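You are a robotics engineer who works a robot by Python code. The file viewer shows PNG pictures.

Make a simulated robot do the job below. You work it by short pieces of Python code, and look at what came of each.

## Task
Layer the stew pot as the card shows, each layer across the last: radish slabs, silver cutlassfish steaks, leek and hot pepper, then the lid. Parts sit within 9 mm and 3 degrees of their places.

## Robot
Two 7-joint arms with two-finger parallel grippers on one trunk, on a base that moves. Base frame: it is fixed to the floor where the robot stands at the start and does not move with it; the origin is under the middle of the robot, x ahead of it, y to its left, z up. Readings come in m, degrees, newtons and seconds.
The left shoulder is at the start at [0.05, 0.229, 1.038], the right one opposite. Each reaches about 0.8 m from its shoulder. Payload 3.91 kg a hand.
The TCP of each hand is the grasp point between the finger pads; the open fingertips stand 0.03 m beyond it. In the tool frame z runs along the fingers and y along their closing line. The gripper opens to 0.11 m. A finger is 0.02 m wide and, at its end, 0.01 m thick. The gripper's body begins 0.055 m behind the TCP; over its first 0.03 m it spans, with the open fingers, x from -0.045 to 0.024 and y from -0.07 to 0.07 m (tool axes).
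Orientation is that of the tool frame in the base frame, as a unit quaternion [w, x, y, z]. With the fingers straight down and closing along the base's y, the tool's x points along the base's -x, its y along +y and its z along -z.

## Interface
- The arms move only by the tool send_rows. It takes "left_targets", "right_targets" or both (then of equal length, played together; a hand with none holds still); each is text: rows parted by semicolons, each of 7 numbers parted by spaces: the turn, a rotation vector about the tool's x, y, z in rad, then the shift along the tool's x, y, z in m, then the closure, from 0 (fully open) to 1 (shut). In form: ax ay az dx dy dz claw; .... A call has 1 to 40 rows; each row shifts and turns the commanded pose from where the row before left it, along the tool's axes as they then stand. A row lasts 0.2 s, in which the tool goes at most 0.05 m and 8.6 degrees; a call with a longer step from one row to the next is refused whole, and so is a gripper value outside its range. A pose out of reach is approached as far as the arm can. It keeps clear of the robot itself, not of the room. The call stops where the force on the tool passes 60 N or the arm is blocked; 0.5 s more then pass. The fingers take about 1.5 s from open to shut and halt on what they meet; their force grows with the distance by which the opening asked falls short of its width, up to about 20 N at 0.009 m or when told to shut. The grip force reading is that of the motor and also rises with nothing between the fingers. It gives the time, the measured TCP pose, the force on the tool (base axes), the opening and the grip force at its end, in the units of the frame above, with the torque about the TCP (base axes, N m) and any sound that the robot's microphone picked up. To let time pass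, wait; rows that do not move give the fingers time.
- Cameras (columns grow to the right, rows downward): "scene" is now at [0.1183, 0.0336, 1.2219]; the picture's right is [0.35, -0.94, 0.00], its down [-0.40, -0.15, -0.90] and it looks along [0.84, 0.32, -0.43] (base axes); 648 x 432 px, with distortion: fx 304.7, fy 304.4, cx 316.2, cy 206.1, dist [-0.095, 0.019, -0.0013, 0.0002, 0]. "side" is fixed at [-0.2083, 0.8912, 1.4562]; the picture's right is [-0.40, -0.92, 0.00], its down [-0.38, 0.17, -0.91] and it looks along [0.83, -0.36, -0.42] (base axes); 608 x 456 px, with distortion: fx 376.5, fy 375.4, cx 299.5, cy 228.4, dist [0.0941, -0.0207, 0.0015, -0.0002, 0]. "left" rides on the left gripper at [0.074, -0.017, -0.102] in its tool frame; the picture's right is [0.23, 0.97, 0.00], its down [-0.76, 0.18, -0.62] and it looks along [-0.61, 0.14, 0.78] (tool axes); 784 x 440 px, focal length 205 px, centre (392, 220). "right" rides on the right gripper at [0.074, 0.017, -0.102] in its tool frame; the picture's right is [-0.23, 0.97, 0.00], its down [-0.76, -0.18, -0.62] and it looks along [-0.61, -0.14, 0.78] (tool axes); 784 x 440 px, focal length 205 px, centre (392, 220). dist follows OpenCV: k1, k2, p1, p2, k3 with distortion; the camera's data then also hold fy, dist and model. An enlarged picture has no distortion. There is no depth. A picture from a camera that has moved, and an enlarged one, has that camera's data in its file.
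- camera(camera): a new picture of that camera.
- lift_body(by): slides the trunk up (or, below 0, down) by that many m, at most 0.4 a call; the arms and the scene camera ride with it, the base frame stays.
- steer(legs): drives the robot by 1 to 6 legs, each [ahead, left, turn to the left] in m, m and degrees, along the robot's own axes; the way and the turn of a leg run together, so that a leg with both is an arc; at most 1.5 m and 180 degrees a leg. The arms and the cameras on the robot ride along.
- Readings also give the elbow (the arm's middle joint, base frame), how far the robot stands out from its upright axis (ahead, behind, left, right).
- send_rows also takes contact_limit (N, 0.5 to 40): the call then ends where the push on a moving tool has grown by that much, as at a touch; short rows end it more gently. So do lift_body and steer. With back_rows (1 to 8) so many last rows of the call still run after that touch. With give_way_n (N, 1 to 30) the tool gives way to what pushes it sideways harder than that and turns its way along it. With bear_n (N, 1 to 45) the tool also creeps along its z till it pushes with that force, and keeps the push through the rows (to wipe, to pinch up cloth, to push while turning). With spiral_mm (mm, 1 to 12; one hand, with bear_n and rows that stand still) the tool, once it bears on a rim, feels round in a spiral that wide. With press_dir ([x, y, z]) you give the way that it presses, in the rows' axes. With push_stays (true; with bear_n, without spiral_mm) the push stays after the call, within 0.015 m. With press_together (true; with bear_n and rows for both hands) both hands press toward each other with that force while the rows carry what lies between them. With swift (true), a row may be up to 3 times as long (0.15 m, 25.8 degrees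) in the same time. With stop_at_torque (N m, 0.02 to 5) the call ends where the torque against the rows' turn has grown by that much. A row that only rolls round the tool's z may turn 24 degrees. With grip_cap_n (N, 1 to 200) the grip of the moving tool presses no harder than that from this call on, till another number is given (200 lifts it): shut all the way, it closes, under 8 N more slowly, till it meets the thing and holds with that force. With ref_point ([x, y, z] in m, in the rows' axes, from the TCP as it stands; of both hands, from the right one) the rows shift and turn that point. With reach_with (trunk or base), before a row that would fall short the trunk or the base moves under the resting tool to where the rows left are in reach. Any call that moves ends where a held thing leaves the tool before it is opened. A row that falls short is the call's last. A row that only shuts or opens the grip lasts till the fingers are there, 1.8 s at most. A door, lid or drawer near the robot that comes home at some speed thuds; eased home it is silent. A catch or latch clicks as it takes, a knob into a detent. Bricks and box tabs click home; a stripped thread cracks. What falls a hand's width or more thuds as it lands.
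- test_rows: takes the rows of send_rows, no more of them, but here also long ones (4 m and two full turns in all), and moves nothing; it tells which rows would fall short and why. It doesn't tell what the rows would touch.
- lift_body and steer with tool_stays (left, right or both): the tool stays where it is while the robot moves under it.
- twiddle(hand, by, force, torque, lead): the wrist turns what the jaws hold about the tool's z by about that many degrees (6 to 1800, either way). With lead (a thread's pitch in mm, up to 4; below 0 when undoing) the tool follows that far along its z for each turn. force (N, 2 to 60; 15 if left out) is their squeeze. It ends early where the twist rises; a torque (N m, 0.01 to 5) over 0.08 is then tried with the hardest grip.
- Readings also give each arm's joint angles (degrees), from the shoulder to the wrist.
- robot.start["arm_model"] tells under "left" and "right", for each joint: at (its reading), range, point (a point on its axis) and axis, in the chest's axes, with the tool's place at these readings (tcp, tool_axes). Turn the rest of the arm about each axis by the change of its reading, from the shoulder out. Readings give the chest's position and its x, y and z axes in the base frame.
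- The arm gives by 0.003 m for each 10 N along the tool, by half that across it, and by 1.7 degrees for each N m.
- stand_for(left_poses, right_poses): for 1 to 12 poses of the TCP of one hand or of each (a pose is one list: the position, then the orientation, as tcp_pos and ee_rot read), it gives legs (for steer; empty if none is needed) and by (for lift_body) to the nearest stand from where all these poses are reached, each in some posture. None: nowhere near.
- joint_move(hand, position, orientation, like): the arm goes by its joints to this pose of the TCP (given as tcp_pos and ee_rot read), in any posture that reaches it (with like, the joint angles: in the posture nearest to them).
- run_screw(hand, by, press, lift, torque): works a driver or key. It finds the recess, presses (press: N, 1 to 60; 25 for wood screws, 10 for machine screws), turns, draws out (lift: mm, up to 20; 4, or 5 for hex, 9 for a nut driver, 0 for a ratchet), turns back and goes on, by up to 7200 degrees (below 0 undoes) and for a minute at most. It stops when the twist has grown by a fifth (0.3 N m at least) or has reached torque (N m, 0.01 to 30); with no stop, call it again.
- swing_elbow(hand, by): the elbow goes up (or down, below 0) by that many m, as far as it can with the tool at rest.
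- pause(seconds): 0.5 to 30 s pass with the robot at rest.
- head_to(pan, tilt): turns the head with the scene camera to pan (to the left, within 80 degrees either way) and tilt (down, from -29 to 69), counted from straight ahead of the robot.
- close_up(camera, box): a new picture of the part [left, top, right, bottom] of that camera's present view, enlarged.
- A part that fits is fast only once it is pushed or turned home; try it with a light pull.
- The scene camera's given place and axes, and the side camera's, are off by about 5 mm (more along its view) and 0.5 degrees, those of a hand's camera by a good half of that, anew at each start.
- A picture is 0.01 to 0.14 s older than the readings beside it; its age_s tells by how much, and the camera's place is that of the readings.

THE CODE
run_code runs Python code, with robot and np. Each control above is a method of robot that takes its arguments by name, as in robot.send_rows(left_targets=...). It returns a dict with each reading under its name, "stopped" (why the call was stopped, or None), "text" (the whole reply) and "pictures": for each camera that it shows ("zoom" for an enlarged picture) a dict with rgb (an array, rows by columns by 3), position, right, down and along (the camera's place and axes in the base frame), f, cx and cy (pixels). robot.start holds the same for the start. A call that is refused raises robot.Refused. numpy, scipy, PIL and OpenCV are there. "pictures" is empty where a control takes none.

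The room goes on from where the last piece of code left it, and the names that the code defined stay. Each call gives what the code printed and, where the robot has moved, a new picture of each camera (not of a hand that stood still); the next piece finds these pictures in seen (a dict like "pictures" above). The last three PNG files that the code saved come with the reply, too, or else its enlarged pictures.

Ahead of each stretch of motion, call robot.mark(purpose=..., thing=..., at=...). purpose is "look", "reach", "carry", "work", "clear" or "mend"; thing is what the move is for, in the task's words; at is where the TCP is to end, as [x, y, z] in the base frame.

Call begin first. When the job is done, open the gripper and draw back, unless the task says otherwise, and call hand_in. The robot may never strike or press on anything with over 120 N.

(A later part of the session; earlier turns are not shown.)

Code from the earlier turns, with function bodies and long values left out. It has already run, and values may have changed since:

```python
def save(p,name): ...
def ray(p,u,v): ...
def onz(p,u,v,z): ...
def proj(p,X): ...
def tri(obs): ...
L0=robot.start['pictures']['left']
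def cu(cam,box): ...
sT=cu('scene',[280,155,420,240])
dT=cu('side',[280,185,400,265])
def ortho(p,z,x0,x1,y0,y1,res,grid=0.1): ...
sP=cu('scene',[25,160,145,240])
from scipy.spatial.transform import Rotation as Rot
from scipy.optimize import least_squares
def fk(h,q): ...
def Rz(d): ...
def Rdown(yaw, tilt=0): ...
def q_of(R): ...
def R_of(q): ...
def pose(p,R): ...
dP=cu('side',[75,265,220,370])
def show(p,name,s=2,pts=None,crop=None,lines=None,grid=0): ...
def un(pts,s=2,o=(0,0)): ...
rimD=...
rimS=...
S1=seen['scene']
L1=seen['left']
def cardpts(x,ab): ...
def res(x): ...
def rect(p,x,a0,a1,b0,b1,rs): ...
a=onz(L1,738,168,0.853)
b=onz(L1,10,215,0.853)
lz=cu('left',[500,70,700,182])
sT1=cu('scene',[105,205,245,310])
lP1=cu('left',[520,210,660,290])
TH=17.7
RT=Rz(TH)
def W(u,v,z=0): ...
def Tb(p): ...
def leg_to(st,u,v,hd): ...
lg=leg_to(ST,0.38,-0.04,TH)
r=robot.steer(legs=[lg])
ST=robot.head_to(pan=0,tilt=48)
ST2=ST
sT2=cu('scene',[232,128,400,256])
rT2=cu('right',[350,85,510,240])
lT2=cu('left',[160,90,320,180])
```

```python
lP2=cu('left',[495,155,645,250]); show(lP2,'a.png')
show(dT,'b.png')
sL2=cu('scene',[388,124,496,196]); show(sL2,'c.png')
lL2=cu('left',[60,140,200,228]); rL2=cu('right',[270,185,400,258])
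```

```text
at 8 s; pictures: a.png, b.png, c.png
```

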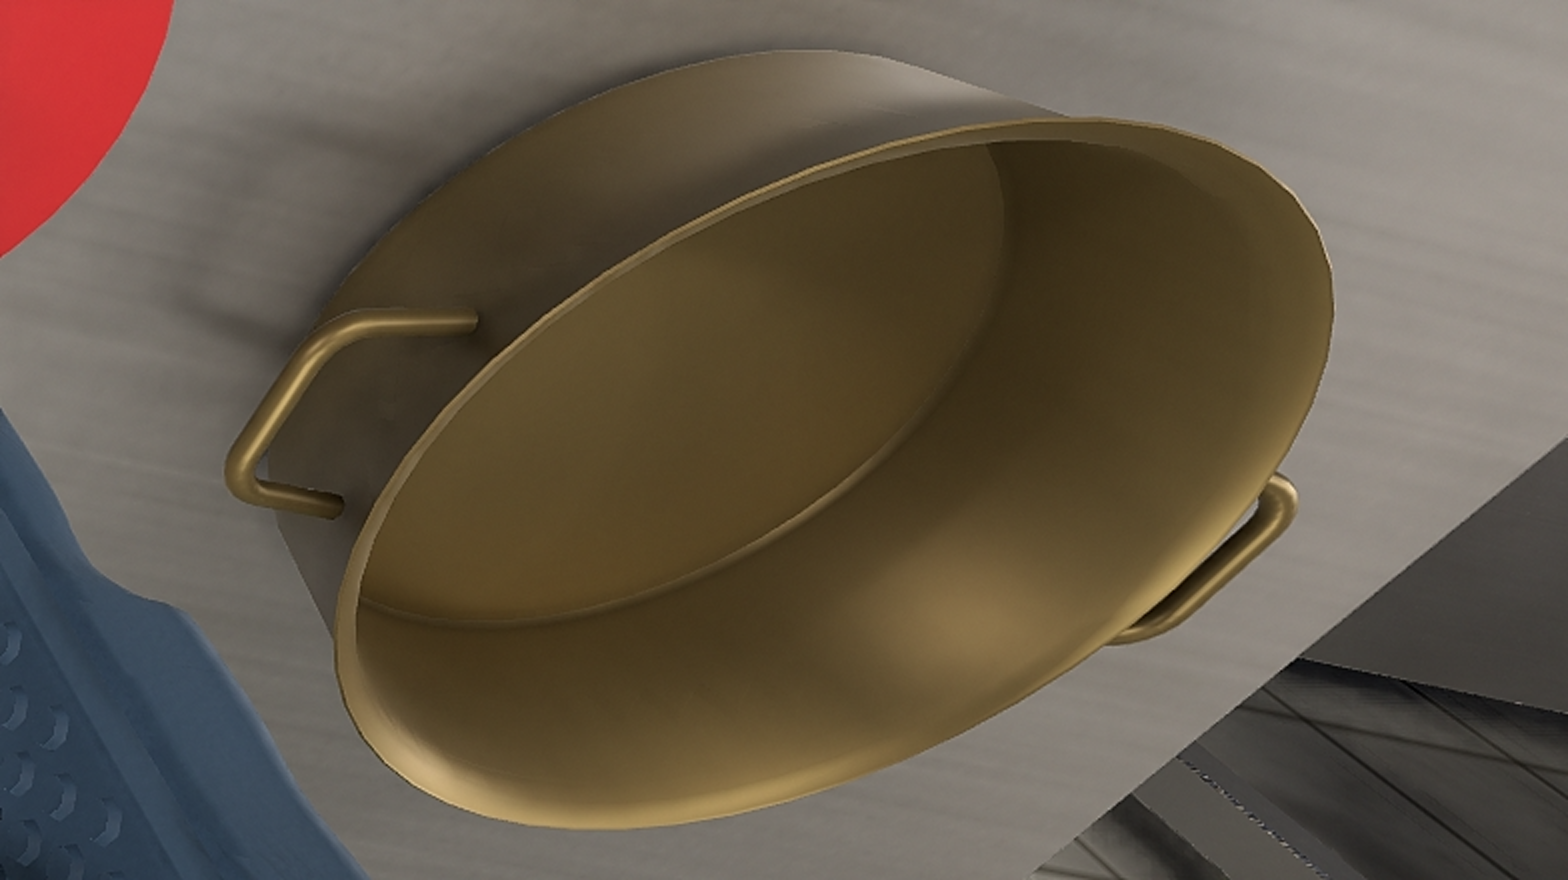

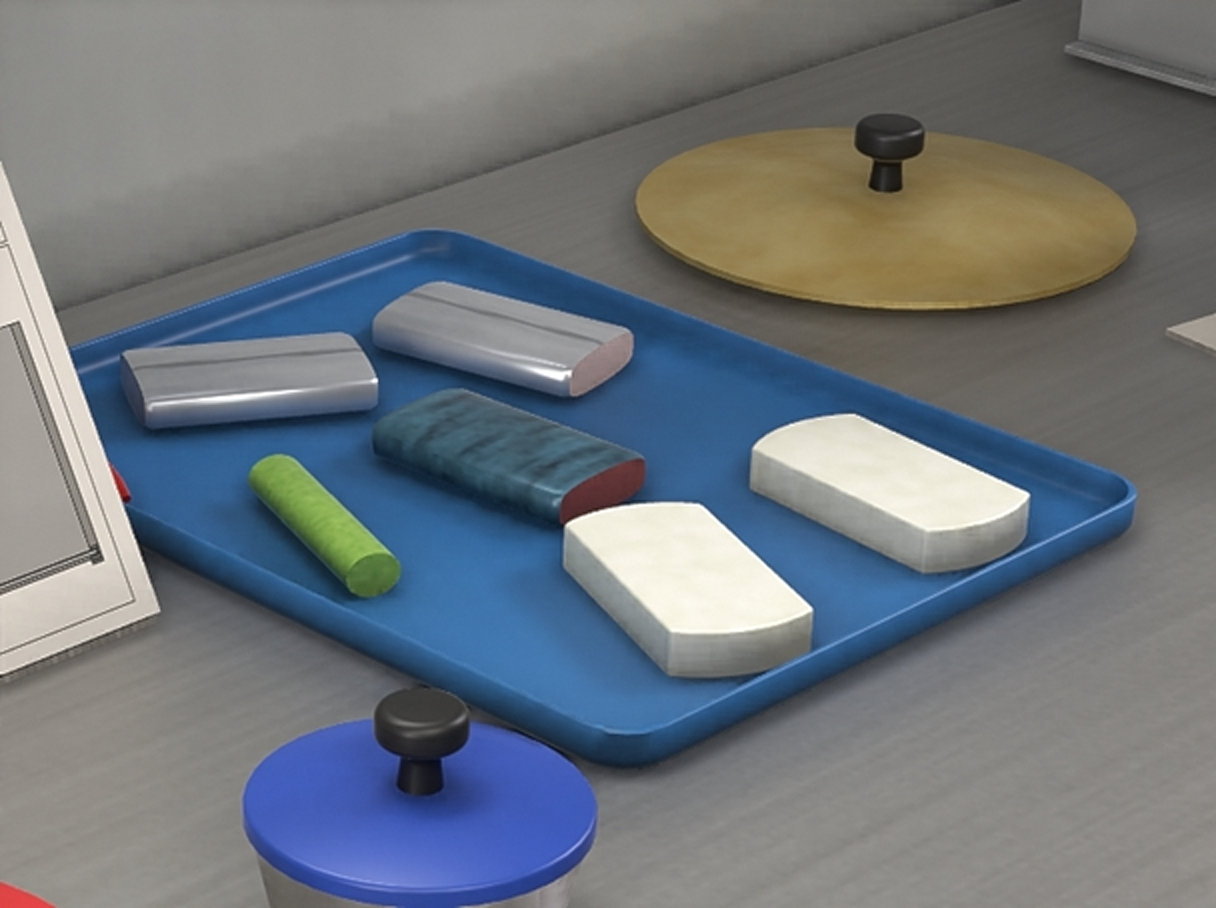

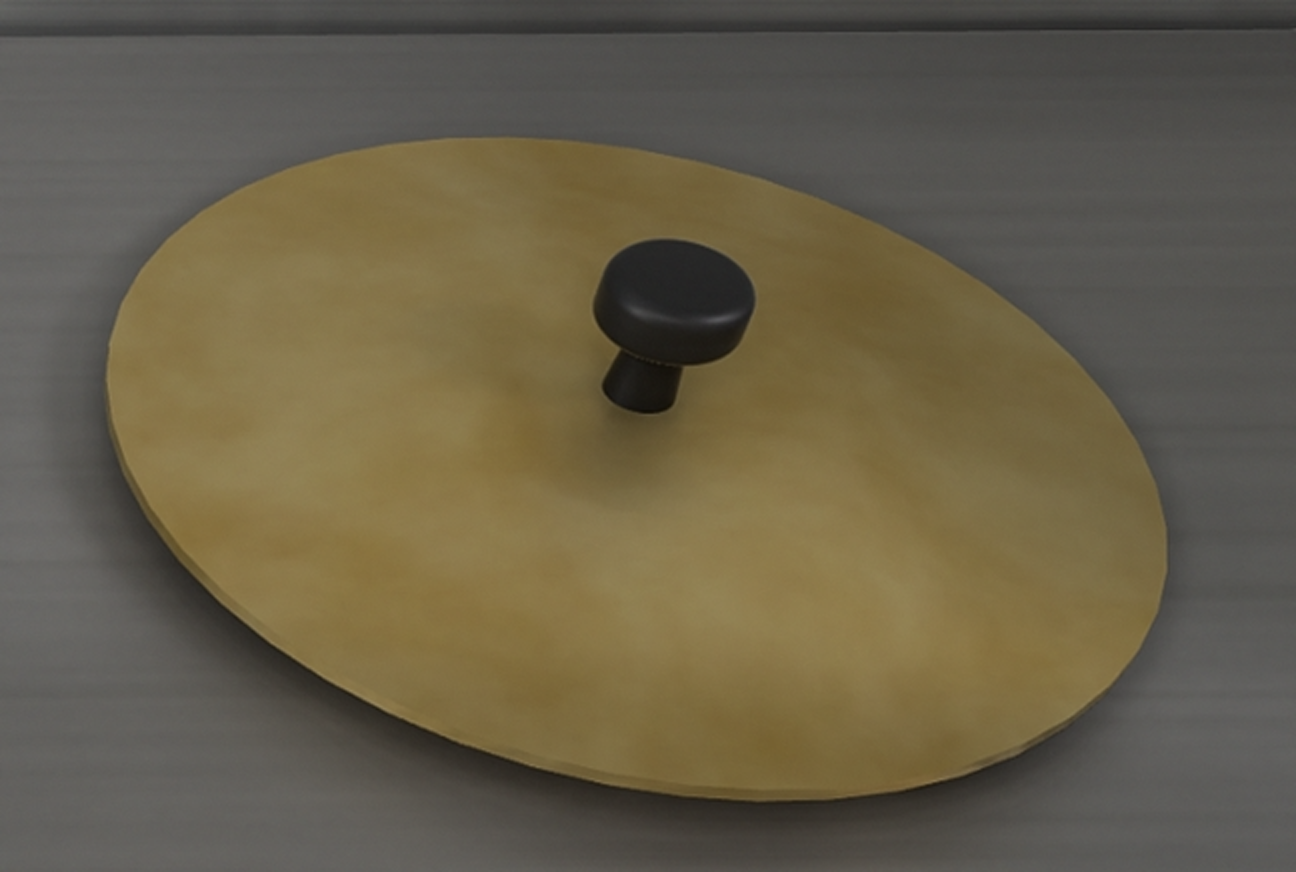

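```python
VIEWS={'sT2':(sT2,'scene','s2'),'rT2':(rT2,'right','r2'),'lT2':(lT2,'left','l2'),'dT':(dT,'side',None),'sT1':(sT1,'scene','s1'),'sT':(sT,'scene','s0'),
 'dP':(dP,'side',None),'sP':(sP,'scene','s0'),'lP1':(lP1,'left','l1'),'lP2':(lP2,'left','l2')}
nm=['RNL','RNR','RFR','RFL','LNL','LNR','LFR','LFL']
OBS=[]
def add(v,names,pts,s=2):
    for n,p in zip(names,un(pts,s)): OBS.append((v,n,p))
add('sT2',nm+['LNRb','LNLb'],[(810,727),(1002,737),(994,503),(817,491),(352,710),(527,770),(649,543),(487,494),(526,806),(357,748)])
add('rT2',nm,[(630,183),(483,208),(524,441),(655,423),(995,109),(842,81),(776,342),(909,364)])
add('lT2',nm+['RNLb','RFLb','LNLb'],[(551,266),(249,176),(363,601),(626,674),(1211,446),(950,289),(852,637),(1097,765),(604,246),(673,644),(1244,420)])
add('dT',nm+['RNLb','RFLb','LNLb','LNRb'],[(923,530),(1029,493),(855,414),(752,447),(669,632),(812,609),(701,504),(564,526),(924,572),(751,488),(668,674),(811,653)])
add('sT1',nm,[(813,541),(981,499),(950,367),(796,403),(380,655),(558,641),(648,472),(486,484)])
RIM={'dP':rimD,'sP':rimS,
 'lP1':un([(313,680),(335,600),(400,511),(520,421),(680,340),(850,282),(1000,259),(1150,264),(1250,305),(1297,385),(1275,475),(1210,559),(1080,654),(920,731),(750,788),(570,812),(430,799),(345,755)]),
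 'lP2':un([(335,650),(355,545),(430,425),(560,305),(720,205),(900,138),(1080,117),(1210,141),(1300,200),(1334,300),(1305,420),(1230,530),(1100,650),(940,743),(780,802),(610,829),(460,812),(365,745)])}
CAMS=['scene','side','left','right']
def corr(p,e):
    M=np.array([p['right'],p['down'],p['along']]).T
    U,_,Vt=np.linalg.svd(M);M=U@Vt
    q=dict(p); q['position']=np.array(p['position'])+M@e[:3]
    M2=M@Rot.from_rotvec(e[3:]).as_matrix(); q['right'],q['down'],q['along']=M2.T
    return q
def onzs(p,P,z):
    P=np.atleast_2d(P)
    d=np.outer((P[:,0]-p['cx'])/p['f'],p['right'])+np.outer((P[:,1]-p['cy'])/p['f'],p['down'])+p['along']
    return p['position']+d*((z-p['position'][2])/d[:,2])[:,None]
def BA(extra=None):
    global CE,PT,POT,VE
    names=sorted({n for _,n,_ in OBS}); st=sorted({v[2] for v in VIEWS.values() if v[2]})
    X0=[tri([(VIEWS[v][0],*p) for v,n,p in OBS if n==k])[0] for k in names]
    def unpack(x):
        ce={c:x[6*i:6*i+6] for i,c in enumerate(CAMS)}; o=24
        ve={s:x[o+6*i:o+6*i+6] for i,s in enumerate(st)}; o+=6*len(st)
        pt={n:x[o+3*i:o+3*i+3] for i,n in enumerate(names)}
        return ce,ve,pt,x[-4:]
    def res(x):
        ce,ve,pt,pot=unpack(x); o=[]
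        for c in CAMS:
            k=1 if c in('scene','side') else .55
            o+=list(ce[c]/(k*np.array([.003,.003,.005,.006,.006,.006])))
        for s in st: o+=list(ve[s]/np.array([.0007]*3+[.0015]*3))
        V={k:corr(p,ce[c]+(ve[s] if s else 0)) for k,(p,c,s) in VIEWS.items()}
        for v,n,p in OBS: o+=list((proj(V[v],pt[n])[0]-p)/0.8)
        for v,P in RIM.items():
            Q=onzs(V[v],P,pot[2]); o+=list((np.hypot(Q[:,0]-pot[0],Q[:,1]-pot[1])-pot[3])/0.0007)
        zs=np.array([pt[n][2] for n in nm]); o+=list((zs-zs.mean())/0.0003)
        if extra: o+=list(extra(ce,V,pt,pot))
        return o
    s=least_squares(res,np.r_[np.zeros(24+6*len(st)),np.ravel(X0),.586,.9085,.928,.107],x_scale=0.001,loss='soft_l1',f_scale=2)
    CE,VE,PT,POT=unpack(s.x); sd=np.sqrt(np.diag(np.linalg.inv(s.jac.T@s.jac)))
    print('rms',np.sqrt(np.mean(s.fun**2)),'pot',POT,sd[-4:],'pt sd',sd[-7:-4])
    for c in CAMS: print(c,CE[c][:3],np.degrees(CE[c][3:]))
BA()
for n in PT: print(n,PT[n])
def slab(P):
    P=np.array(P); c=P.mean(0); a=(P[2]+P[3]-P[0]-P[1])/2; b=(P[0]+P[3]-P[1]-P[2])/2
    return c,np.degrees(np.arctan2(a[1],a[0])),np.degrees(np.arctan2(b[1],b[0]))-90,np.linalg.norm(a),np.linalg.norm(b)
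print(slab([PT[n] for n in nm[:4]]));print(slab([PT[n] for n in nm[4:]]))
```

```text
rms 0.57267325697342 pot [0.5876 0.9104 0.9261 0.1068] [0.0019 0.0022 0.0019 0.0003] pt sd [0.0022 0.0016 0.0023]
scene [-0.0013  0.0009 -0.0015] [-0.0409  0.1453 -0.0644]
side [-0.0005 -0.0011  0.0027] [-0.123 -0.145 -0.097]
left [-0.0008 -0.0012 -0.0017] [-0.0309 -0.2188 -0.1925]
right [0.001  0.0018 0.0063] [-0.1937  0.0227  0.0788]
LFL [0.8681 0.2819 0.8712]
LFR [0.8637 0.229  0.8714]
LNL [0.7805 0.289  0.8714]
LNLb [0.7795 0.2891 0.8556]
LNR [0.7761 0.2366 0.8713]
LNRb [0.7746 0.2369 0.8555]
RFL [0.8989 0.1864 0.8714]
RFLb [0.8983 0.1863 0.8551]
RFR [0.9104 0.1347 0.8713]
RNL [0.8125 0.1674 0.8714]
RNLb [0.8118 0.1675 0.8556]
RNR [0.8244 0.1159 0.8714]
(array([0.8615, 0.1511, 0.8714]), np.float64(12.377039669173245), np.float64(12.759791090728996), np.float64(0.08821037805696622), np.float64(0.05294391420510331))
(array([0.8221, 0.2591, 0.8713]), np.float64(-4.80415413803844), np.float64(-4.725978488378075), np.float64(0.08787498518408893), np.float64(0.05281977653379703))
at 8 s; pictures: none, as the robot has not moved
```

```python
from scipy.spatial.transform import Slerp
GAP={'left':0.11,'right':0.11}
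def cur(h,st=None):
    st=st or ST; return np.array(st[h+'_tcp_pos'],float),R_of(st[h+'_ee_rot'])
def dense(p0,R0,g0,wps,blend=0.06):
    # wps: (pos,R or None,gap or None); corners are rounded
    K=[(np.array(p0,float),R0,g0)]
    for p,R,g in wps: K.append((np.array(p,float),K[-1][1] if R is None else R,K[-1][2] if g is None else g))
    L=[max(np.linalg.norm(b[0]-a[0]),Rot.from_matrix(a[1].T@b[1]).magnitude()*0.05/0.15,1e-4) for a,b in zip(K,K[1:])]
    S=np.r_[0,np.cumsum(L)]; sl=Slerp(S,Rot.from_matrix([k[1] for k in K]))
    P=np.array([k[0] for k in K]); at=lambda s:np.array([np.interp(s,S,P[:,i]) for i in range(3)]).T
    s=np.linspace(0,S[-1],600); Q=at(s)
    for i in range(1,len(K)-1):
        b=min(blend,L[i-1]*0.5,L[i]*0.5); m=abs(s-S[i])<b; t=((s[m]-S[i]+b)/(2*b))[:,None]
        Q[m]=(1-t)**2*at(S[i]-b)+2*t*(1-t)*P[i]+t**2*at(S[i]+b)
    return s,Q,sl,np.interp(s,S,[k[2] for k in K])
def profile(n):
    k=np.arange(n)+0.5; w=np.minimum(1,np.minimum(k,n-k)/min(2.5,n/2)); return np.cumsum(w)/w.sum()
def plan(step=0.04,blend=0.06,delay={},**hands):
    D={h:dense(*cur(h),GAP[h],w,blend) for h,w in hands.items()}
    N=2
    for h,d in D.items():
        n=2
        while np.diff(np.r_[0,profile(n)]).max()*d[0][-1]>step: n+=1
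        N=max(N,n+delay.get(h,0))
    out={}
    for h,(s,Q,sl,G) in D.items():
        dl=delay.get(h,0); t=np.clip(np.r_[np.zeros(dl),profile(N-dl)]*s[-1],0,s[-1])
        out[h]=[(np.array([np.interp(a,s,Q[:,i]) for i in range(3)]),sl(a).as_matrix(),float(np.interp(a,s,G))) for a in t]
    return out
def rows(h,T):
    p,R=cur(h); o=[]
    for p1,R1,g in T:
        a=Rot.from_matrix(R.T@R1).as_rotvec(); d=R.T@(p1-p)
        o.append(' '.join('%.5f'%x for x in [*a,*d,np.clip(1-g/0.11,0,1)])); p,R=p1,R1
    return '; '.join(o)
def brief(r,hs=('left','right')):
    print('t',r['t'],'stopped:',r['stopped'],[l for l in r['text'].split('\n') if 'sound' in l or 'heard' in l or 'short' in l])
    for h in hs:
        p,R=cur(h,r); print(' ',h,p,'yaw %.1f'%np.degrees(np.arctan2(-R[0,1],R[1,1])),'z',R[:,2].round(3),'gap',r[h+'_finger_gap'],'grip',r[h+'_grasp_force'],'F',r[h+'_contact_force'],'q',r[h+'_joint angles'],'elbow',r[h+'_elbow'])
def test(PL): print(len(next(iter(PL.values()))),'rows;',robot.test_rows(**{h+'_targets':rows(h,T) for h,T in PL.items()})['text'])
def run(PL,**kw):
    global ST
    r=robot.send_rows(**{h+'_targets':rows(h,T) for h,T in PL.items()},**kw); ST=r
    for h,T in PL.items(): GAP[h]=T[-1][2]
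    brief(r,list(PL))
    for h,T in PL.items():
        p,R=cur(h); print('  err',h,p-T[-1][0],np.degrees(Rot.from_matrix(R@T[-1][1].T).as_rotvec()).round(2))
    return r
RADR=np.array([0.8615,0.1511]);RADL=np.array([0.8221,0.2591])
PL=plan(right=[([*RADR,1.0],Rdown(12.5),0.078),([*RADR,0.935],None,None)],left=[(W(0.84,0.11,1.03),Rdown(8),0.09)])
test(PL)
```

```text
10 rows; every row is in reach
at 8 s; pictures: scene, side
```

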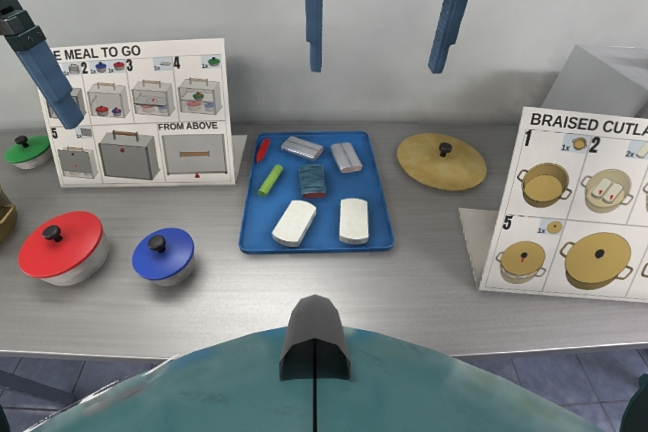

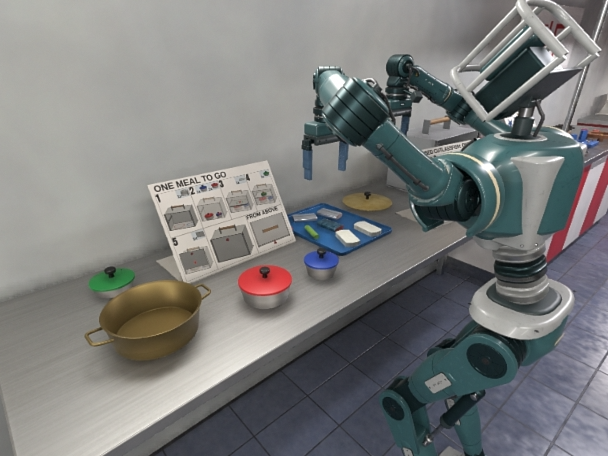

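```python
robot.mark(purpose='reach',thing='radish slab',at=[*RADR,0.889])
r=run(PL); print(r['chest position'])
rT3=cu('right',[230,60,560,280]); show(rT3,'a.png')
sT3=cu('scene',[255,165,400,262]); show(sT3,'b.png')
```

```text
t 10.2 stopped: None []
  right [0.8608 0.1494 0.934 ] yaw 12.5 z [-0.004 -0.004 -1.   ] gap 0.0785 grip 0.0 F [0.0, 0.3, 0.4] q [90.5, 23.3, -100.4, 88.1, -89.0, 80.1, -110.4] elbow [0.8045, -0.1381, 1.1775]
  left [0.7661 0.3619 1.03  ] yaw 7.9 z [ 0.002 -0.002 -1.   ] gap 0.0889 grip 0.1 F [-0.8, 0.6, 0.4] q [-59.0, 146.7, 56.7, 101.7, -67.0, 71.4, -132.4] elbow [0.5312, 0.5327, 1.3075]
  err right [-0.0007 -0.0017 -0.001 ] [-0.25  0.2   0.02]
  err left [-0.0007  0.0017  0.    ] [-0.11 -0.12 -0.09]
[0.3758, 0.0779, 1.1781]
at 10 s; pictures: scene, right, left, side, a.png, b.png
```

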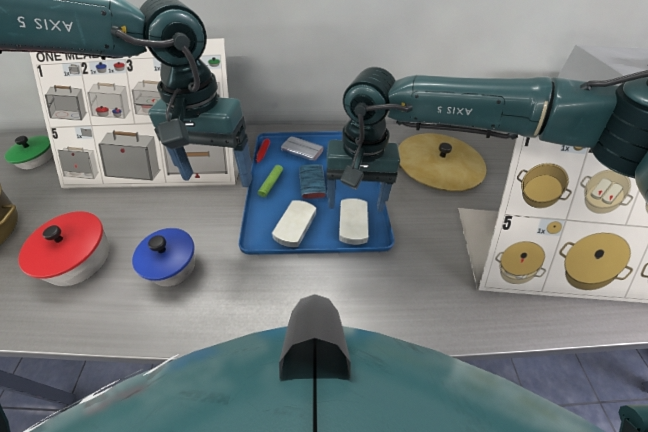

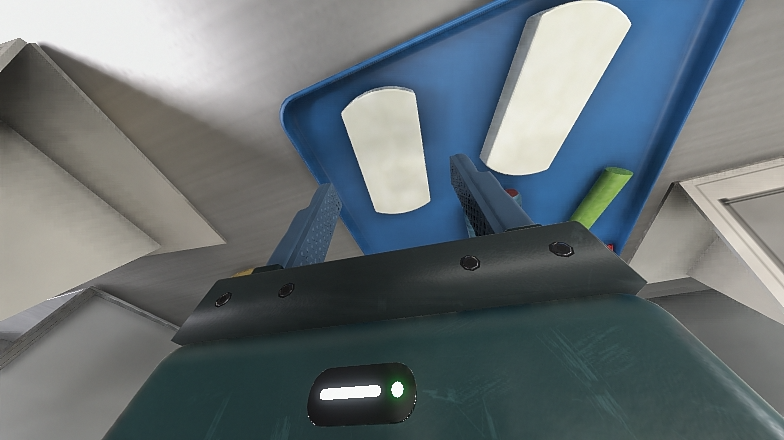

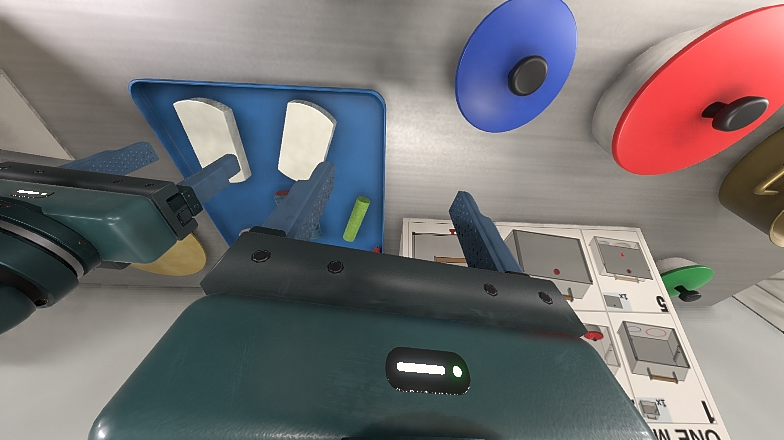

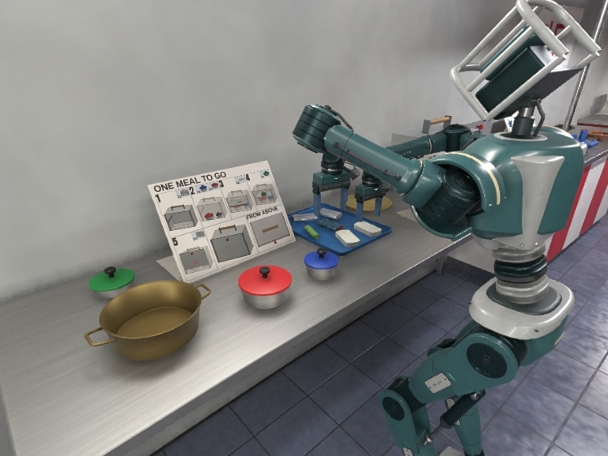

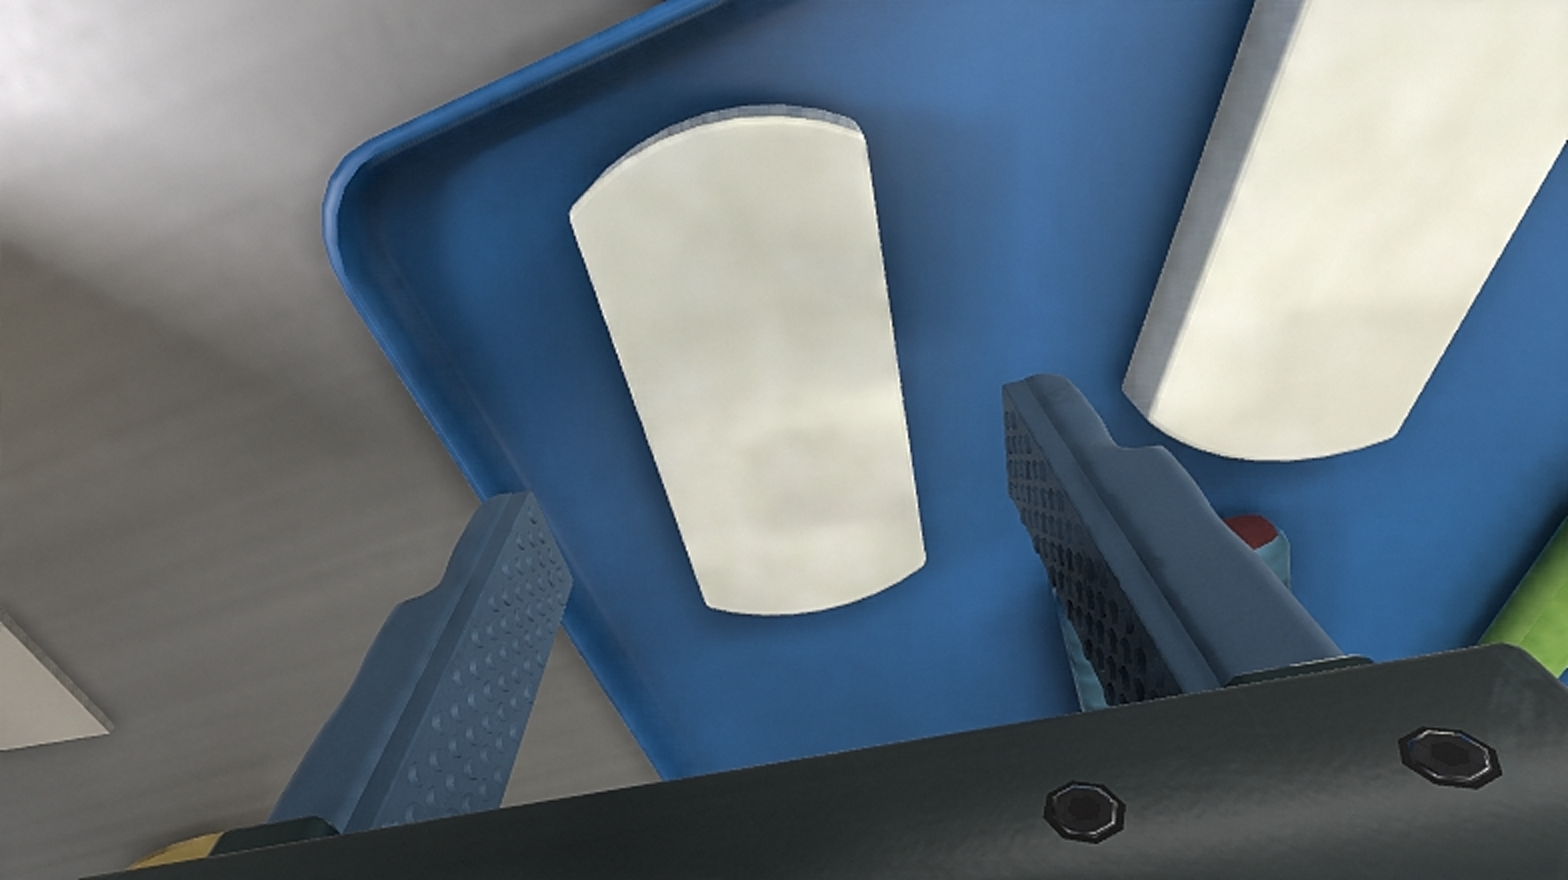

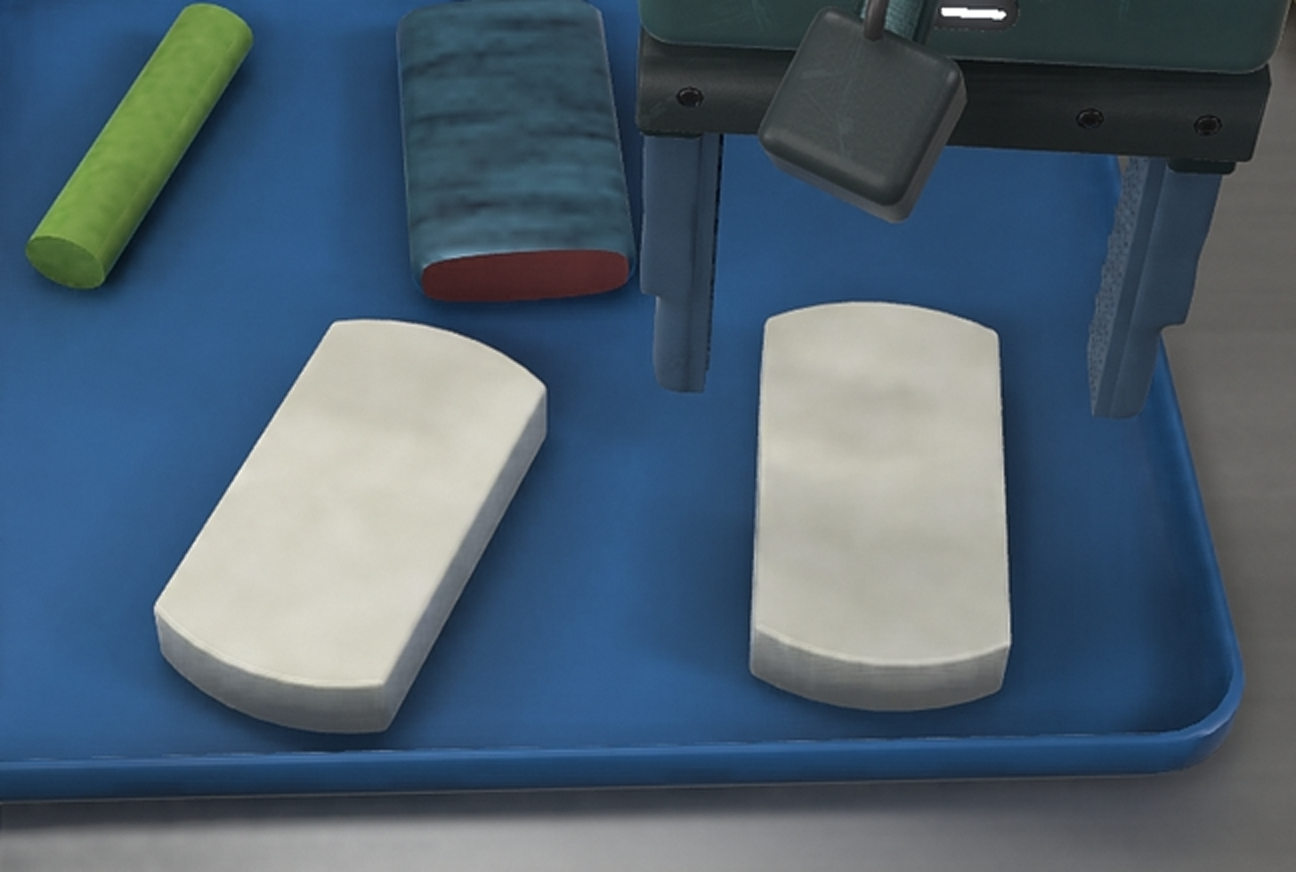

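```python
ST3=ST
lT3=cu('left',[160,70,490,260]); show(lT3,'a.png')
VIEWS['rT3']=(rT3,'right','r3');VIEWS['sT3']=(sT3,'scene','s3');VIEWS['lT3']=(lT3,'left','l3')
add('rT3',nm[:4]+['LFR','LFL'],[(865,136),(569,213),(707,606),(926,562),(1149,418),(1397,435)])
add('sT3',nm,[(755,626),(1010,643),(998,333),(765,319),(154,608),(384,683),(545,387),(332,322)])
def tool_pt(h,st,x):
    p,R=cur(h,st); return p+np.atleast_2d(x)@R.T
for v,st in [('rT3',ST3),('rT2',ST2),('sT3',ST3)]:
    g=st['right_finger_gap']/2
    print(v,(proj(corr(VIEWS[v][0],CE[VIEWS[v][1]]),tool_pt('right',st,[(.01,g,.03),(-.01,g,.03),(.01,-g,.03),(-.01,-g,.03)]))*2+.5).round().tolist())
    print(v,(proj(VIEWS[v][0],tool_pt('right',st,[(.01,g,.03),(-.01,g,.03),(.01,-g,.03),(-.01,-g,.03)]))*2+.5).round().tolist())
for h,p,st in [('right',rT3,ST3),('right',rT2,ST2),('left',lT3,ST3),('left',lT2,ST2)]:
    P,R=cur(h,st); print(R.T@(p['position']-P),R.T@p['along'])
```

```text
rT3 [[978.0, 381.0], [987.0, 488.0], [527.0, 482.0], [571.0, 574.0]]
rT3 [[975.0, 407.0], [984.0, 508.0], [544.0, 501.0], [584.0, 588.0]]
rT2 [[1011.0, 389.0], [1011.0, 547.0], [103.0, 591.0], [173.0, 717.0]]
rT2 [[999.0, 427.0], [1000.0, 575.0], [131.0, 615.0], [196.0, 735.0]]
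sT3 [[717.0, 409.0], [721.0, 339.0], [1097.0, 432.0], [1092.0, 361.0]]
sT3 [[718.0, 415.0], [722.0, 344.0], [1099.0, 438.0], [1094.0, 366.0]]
[ 0.0723  0.0184 -0.1038] [-0.6065 -0.1425  0.7821]
[ 0.0736  0.0184 -0.1009] [-0.6053 -0.1425  0.783 ]
[ 0.0737 -0.0183 -0.1022] [-0.608   0.1427  0.781 ]
[ 0.0732 -0.0178 -0.1034] [-0.607   0.1415  0.782 ]
at 10 s; pictures: a.png
```

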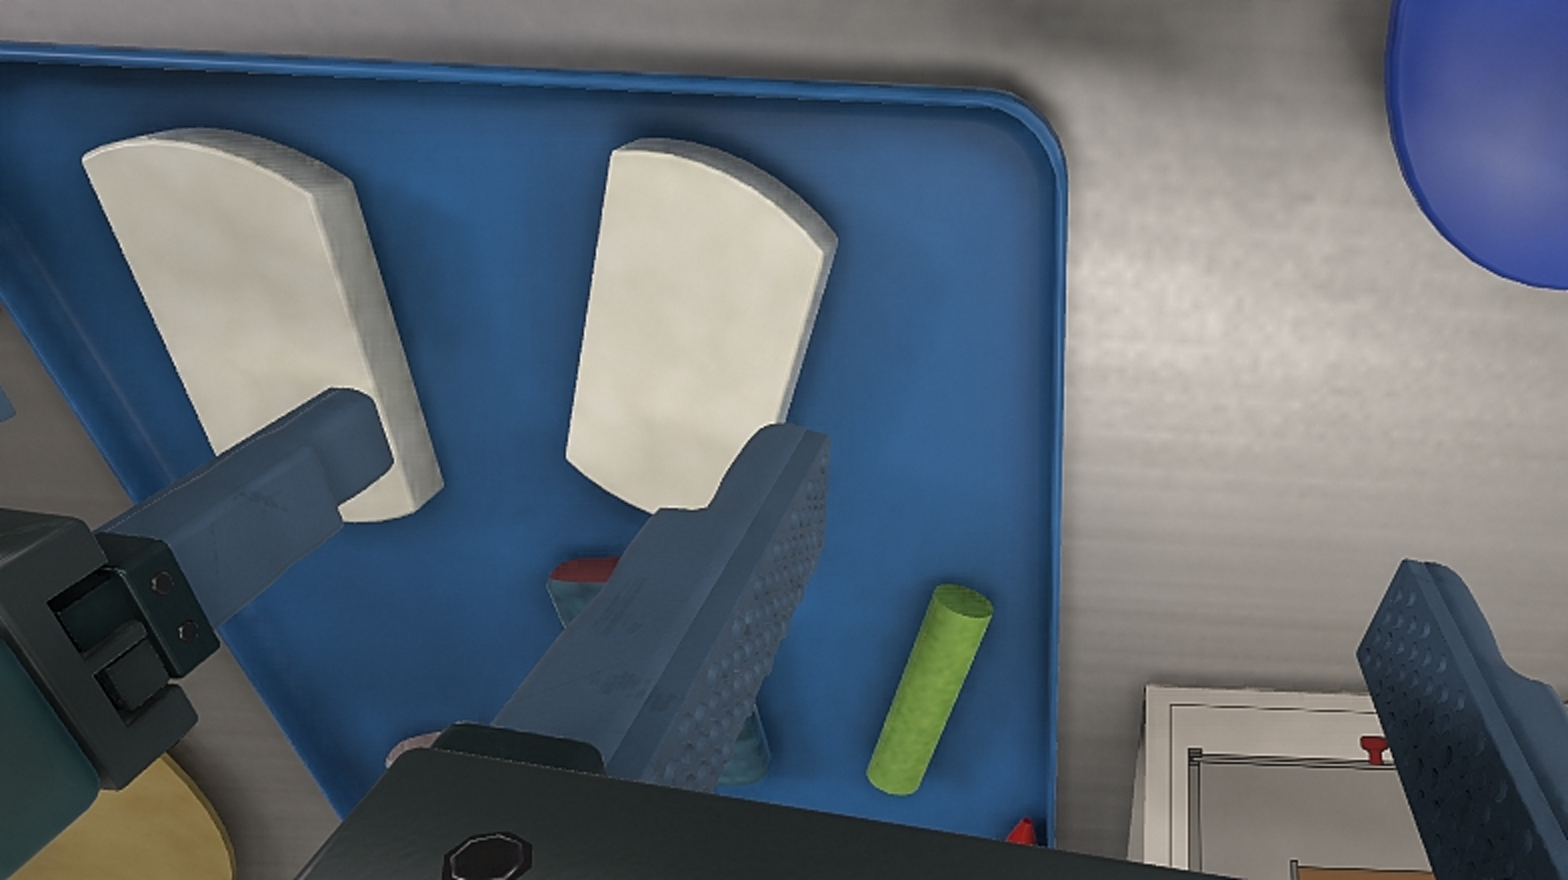

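```python
print(L0['position'],L1['position'],L0['along'],L1['along'],robot.start['pictures']['right']['position'],robot.start['pictures']['right']['along'])
add('lT3',['RNL','RNR','RFL','LNL','LNR','LFR','RNLb','RFLb'],[(310,195),(83,159),(414,512),(824,252),(610,154),(566,459),(353,182),(443,486)])
# fingertip corners, in the nominal camera-on-tool frame
def toolcam(p,h,st):
    P,R=cur(h,st); q=dict(p); q['position']=np.array([0.074,0.017 if h=='right' else -0.017,-0.102])
    for k in('right','down','along'): q[k]=R.T@p[k]
    return q
FT=[('right',toolcam(rT3,'right',ST3),0.0785,[(1,1),(-1,1),(1,-1),(-1,-1)],un([(1003,385),(1008,497),(530,491),(573,577)])),
    ('right',toolcam(rT2,'right',ST2),0.11,[(1,1),(-1,1),(1,-1),(-1,-1)],un([(1040,372),(1037,526),(106,582),(175,706)])),
    ('left',toolcam(lT3,'left',ST3),0.0889,[(1,1),(-1,1),(1,-1),(-1,-1)],un([(1407,560),(1357,655),(829,435),(823,548)]))]
def ex(ce,V,pt,pot):
    o=[]
    for h,c,g,sg,uv in FT:
        X=np.array([(a*.01,b*g/2,.03) for a,b in sg]); o+=list((proj(corr(c,ce[h]),X)-uv).ravel()/(c['f']*0.001/0.14))
    g=.0785/2
    o+=list((proj(V['sT3'],tool_pt('right',ST3,[(.01,g,.03),(.01,-g,.03)]))-un([(703,391),(1092,413)])).ravel()/(sT3['f']*0.0015/0.55))
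    return o
BA(ex)
print(slab([PT[n] for n in nm[:4]]));print(slab([PT[n] for n in nm[4:]]));print([PT[n][2] for n in PT if n.endswith('b')])
for h,c,g,sg,uv in FT: print(onzs(corr(c,CE[h]),uv,0.03))
print({k:(v[:3],np.degrees(v[3:]).round(2)) for k,v in VE.items()})
```

```text
[0.2767 0.2729 1.1669] [0.2765 0.2726 1.307 ] [ 0.606   0.1411 -0.7829] [ 0.6067  0.1411 -0.7823] [ 0.3372 -0.0451  1.1864] [ 0.6064 -0.1424 -0.7823]
rms 0.6005713099568157 pot [0.5897 0.9096 0.9237 0.1069] [0.0013 0.0017 0.0012 0.0003] pt sd [0.0008 0.0006 0.0011]
scene [-0.      0.0024  0.0015] [-0.0303  0.1336 -0.0218]
side [-0.0005 -0.0005  0.0054] [-0.151  -0.1412 -0.0971]
left [-0.0026 -0.001   0.0012] [ 0.0143 -0.214  -0.1808]
right [0.0005 0.0022 0.0108] [-0.0972  0.0323  0.0291]
(array([0.863 , 0.1504, 0.8692]), np.float64(12.442055936351712), np.float64(12.67217702805398), np.float64(0.08803625023499147), np.float64(0.052936328488177795))
(array([0.8236, 0.2583, 0.8691]), np.float64(-4.8035105602527155), np.float64(-4.601938756575322), np.float64(0.08786633014465282), np.float64(0.05279440309967183))
[np.float64(0.8533273145794016), np.float64(0.8532931423816107), np.float64(0.8527251253741396), np.float64(0.8527024804255513)]
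[[ 0.0098  0.0396  0.03  ]
 [-0.0103  0.0392  0.03  ]
 [ 0.0096 -0.0398  0.03  ]
 [-0.0086 -0.0393  0.03  ]]
[[ 0.01    0.0549  0.03  ]
 [-0.0087  0.0548  0.03  ]
 [ 0.0097 -0.0552  0.03  ]
 [-0.0093 -0.0551  0.03  ]]
[[ 0.0096  0.0453  0.03  ]
 [-0.0095  0.045   0.03  ]
 [ 0.0099 -0.0445  0.03  ]
 [-0.0092 -0.0444  0.03  ]]
{'l1': (array([-0.0001, -0.0002, -0.    ]), array([-0.04,  0.01, -0.  ])), 'l2': (array([ 0.0001, -0.0003, -0.0002]), array([ 0.03, -0.04, -0.02])), 'l3': (array([0.0002, 0.0002, 0.0002]), array([ 0.02,  0.01, -0.01])), 'r2': (array([ 0.0001,  0.0002, -0.0001]), array([-0.01, -0.  ,  0.02])), 'r3': (array([-0.0006, -0.0004,  0.0002]), array([ 0.01, -0.01, -0.02])), 's0': (array([-0.0001, -0.0004, -0.0001]), array([ 0.06,  0.01, -0.06])), 's1': (array([-0.0001,  0.0001, -0.0001]), array([-0.  , -0.05, -0.01])), 's2': (array([0.0001, 0.0002, 0.0001]), array([-0.04,  0.02,  0.02])), 's3': (array([0.0001, 0.0002, 0.0001]), array([-0.02,  0.03,  0.04]))}
at 10 s; pictures: none, as the robot has not moved
```

```python
def cur(h,st=None):
    st=st or ST; p=np.array(st[h+'_tcp_pos'],float); R=R_of(st[h+'_ee_rot'])
    pic=st.get('pictures',{}).get(h)
    if pic is not None:
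        p2=pic['position']-R@np.array([0.074,0.017 if h=='right' else -0.017,-0.1024]); p=0.7*p2+0.3*p
    return p,R
print(ST['pictures'].keys(),cur('right')[0],ST['right_tcp_pos'])
def grip(h,g,**kw):
    global ST
    ST=robot.send_rows(**{h+'_targets':'0 0 0 0 0 0 %.4f'%(1-g/0.11)},**kw); GAP[h]=g; brief(ST,[h]); return ST
RADR=np.array([0.863,0.1504]);RADL=np.array([0.8236,0.2583])
r=run(plan(step=0.018,right=[([*RADR,0.886],Rdown(12.5),0.074)]))
if r['stopped'] is None and abs(r['right_contact_force'][2])<4:
    r=grip('right',0,grip_cap_n=14)
    if 0.047<r['right_finger_gap']<0.056:
        robot.mark(purpose='carry',thing='radish slab',at=[0.601,0.878,0.886])
        r=run(plan(right=[([*RADR,0.95],None,None),(W(0.835,-0.21,1.02),Rdown(20),None)]))
        rH=cu('right',[280,90,520,270]); show(rH,'a.png'); STrH=ST
        test(plan(left=[([*RADL,0.99],Rdown(-4.7),0.076),([*RADL,0.886],None,None)]))
```

```text
dict_keys([]) [0.8608 0.1494 0.934 ] [0.8608, 0.1494, 0.934]
t 11.8 stopped: None []
  right [0.8632 0.1516 0.8869] yaw 12.5 z [-0.001  0.006 -1.   ] gap 0.0758 grip 0.1 F [0.3, -1.3, 0.4] q [85.7, 22.3, -102.5, 85.8, -93.0, 75.2, -110.7] elbow [0.8013, -0.1309, 1.1519]
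  err right [0.0002 0.0012 0.0009] [0.34 0.04 0.02]
t 13.3 stopped: None []
  right [0.8629 0.1517 0.8868] yaw 12.5 z [-0.001  0.006 -1.   ] gap 0.0517 grip 11.0 F [0.3, 0.3, -0.2] q [85.7, 22.3, -102.5, 85.8, -93.0, 75.2, -110.7] elbow [0.8013, -0.1309, 1.1519]
t 15.0 stopped: None []
  right [0.8586 0.0541 1.0208] yaw 20.0 z [ 0.004  0.001 -1.   ] gap 0.0517 grip 11.3 F [1.2, -0.8, -1.2] q [99.8, 41.5, -96.6, 103.5, -83.2, 88.1, -121.2] elbow [0.7817, -0.2372, 1.2185]
  err right [-0.0007  0.0003  0.0008] [ 0.04 -0.23  0.04]
9 rows; left hand would fall short: row 2, 3, 4, 5, 6, 7, 8 (row 2: joint 1, 2 at its end (1 is at the shoulder); short by 0.01 m and 1.0 degrees; another posture of the arm reaches the last pose; with reach_with the robot looks for a place from which the rows are in reach)
at 15 s; pictures: scene, right, side, a.png
```

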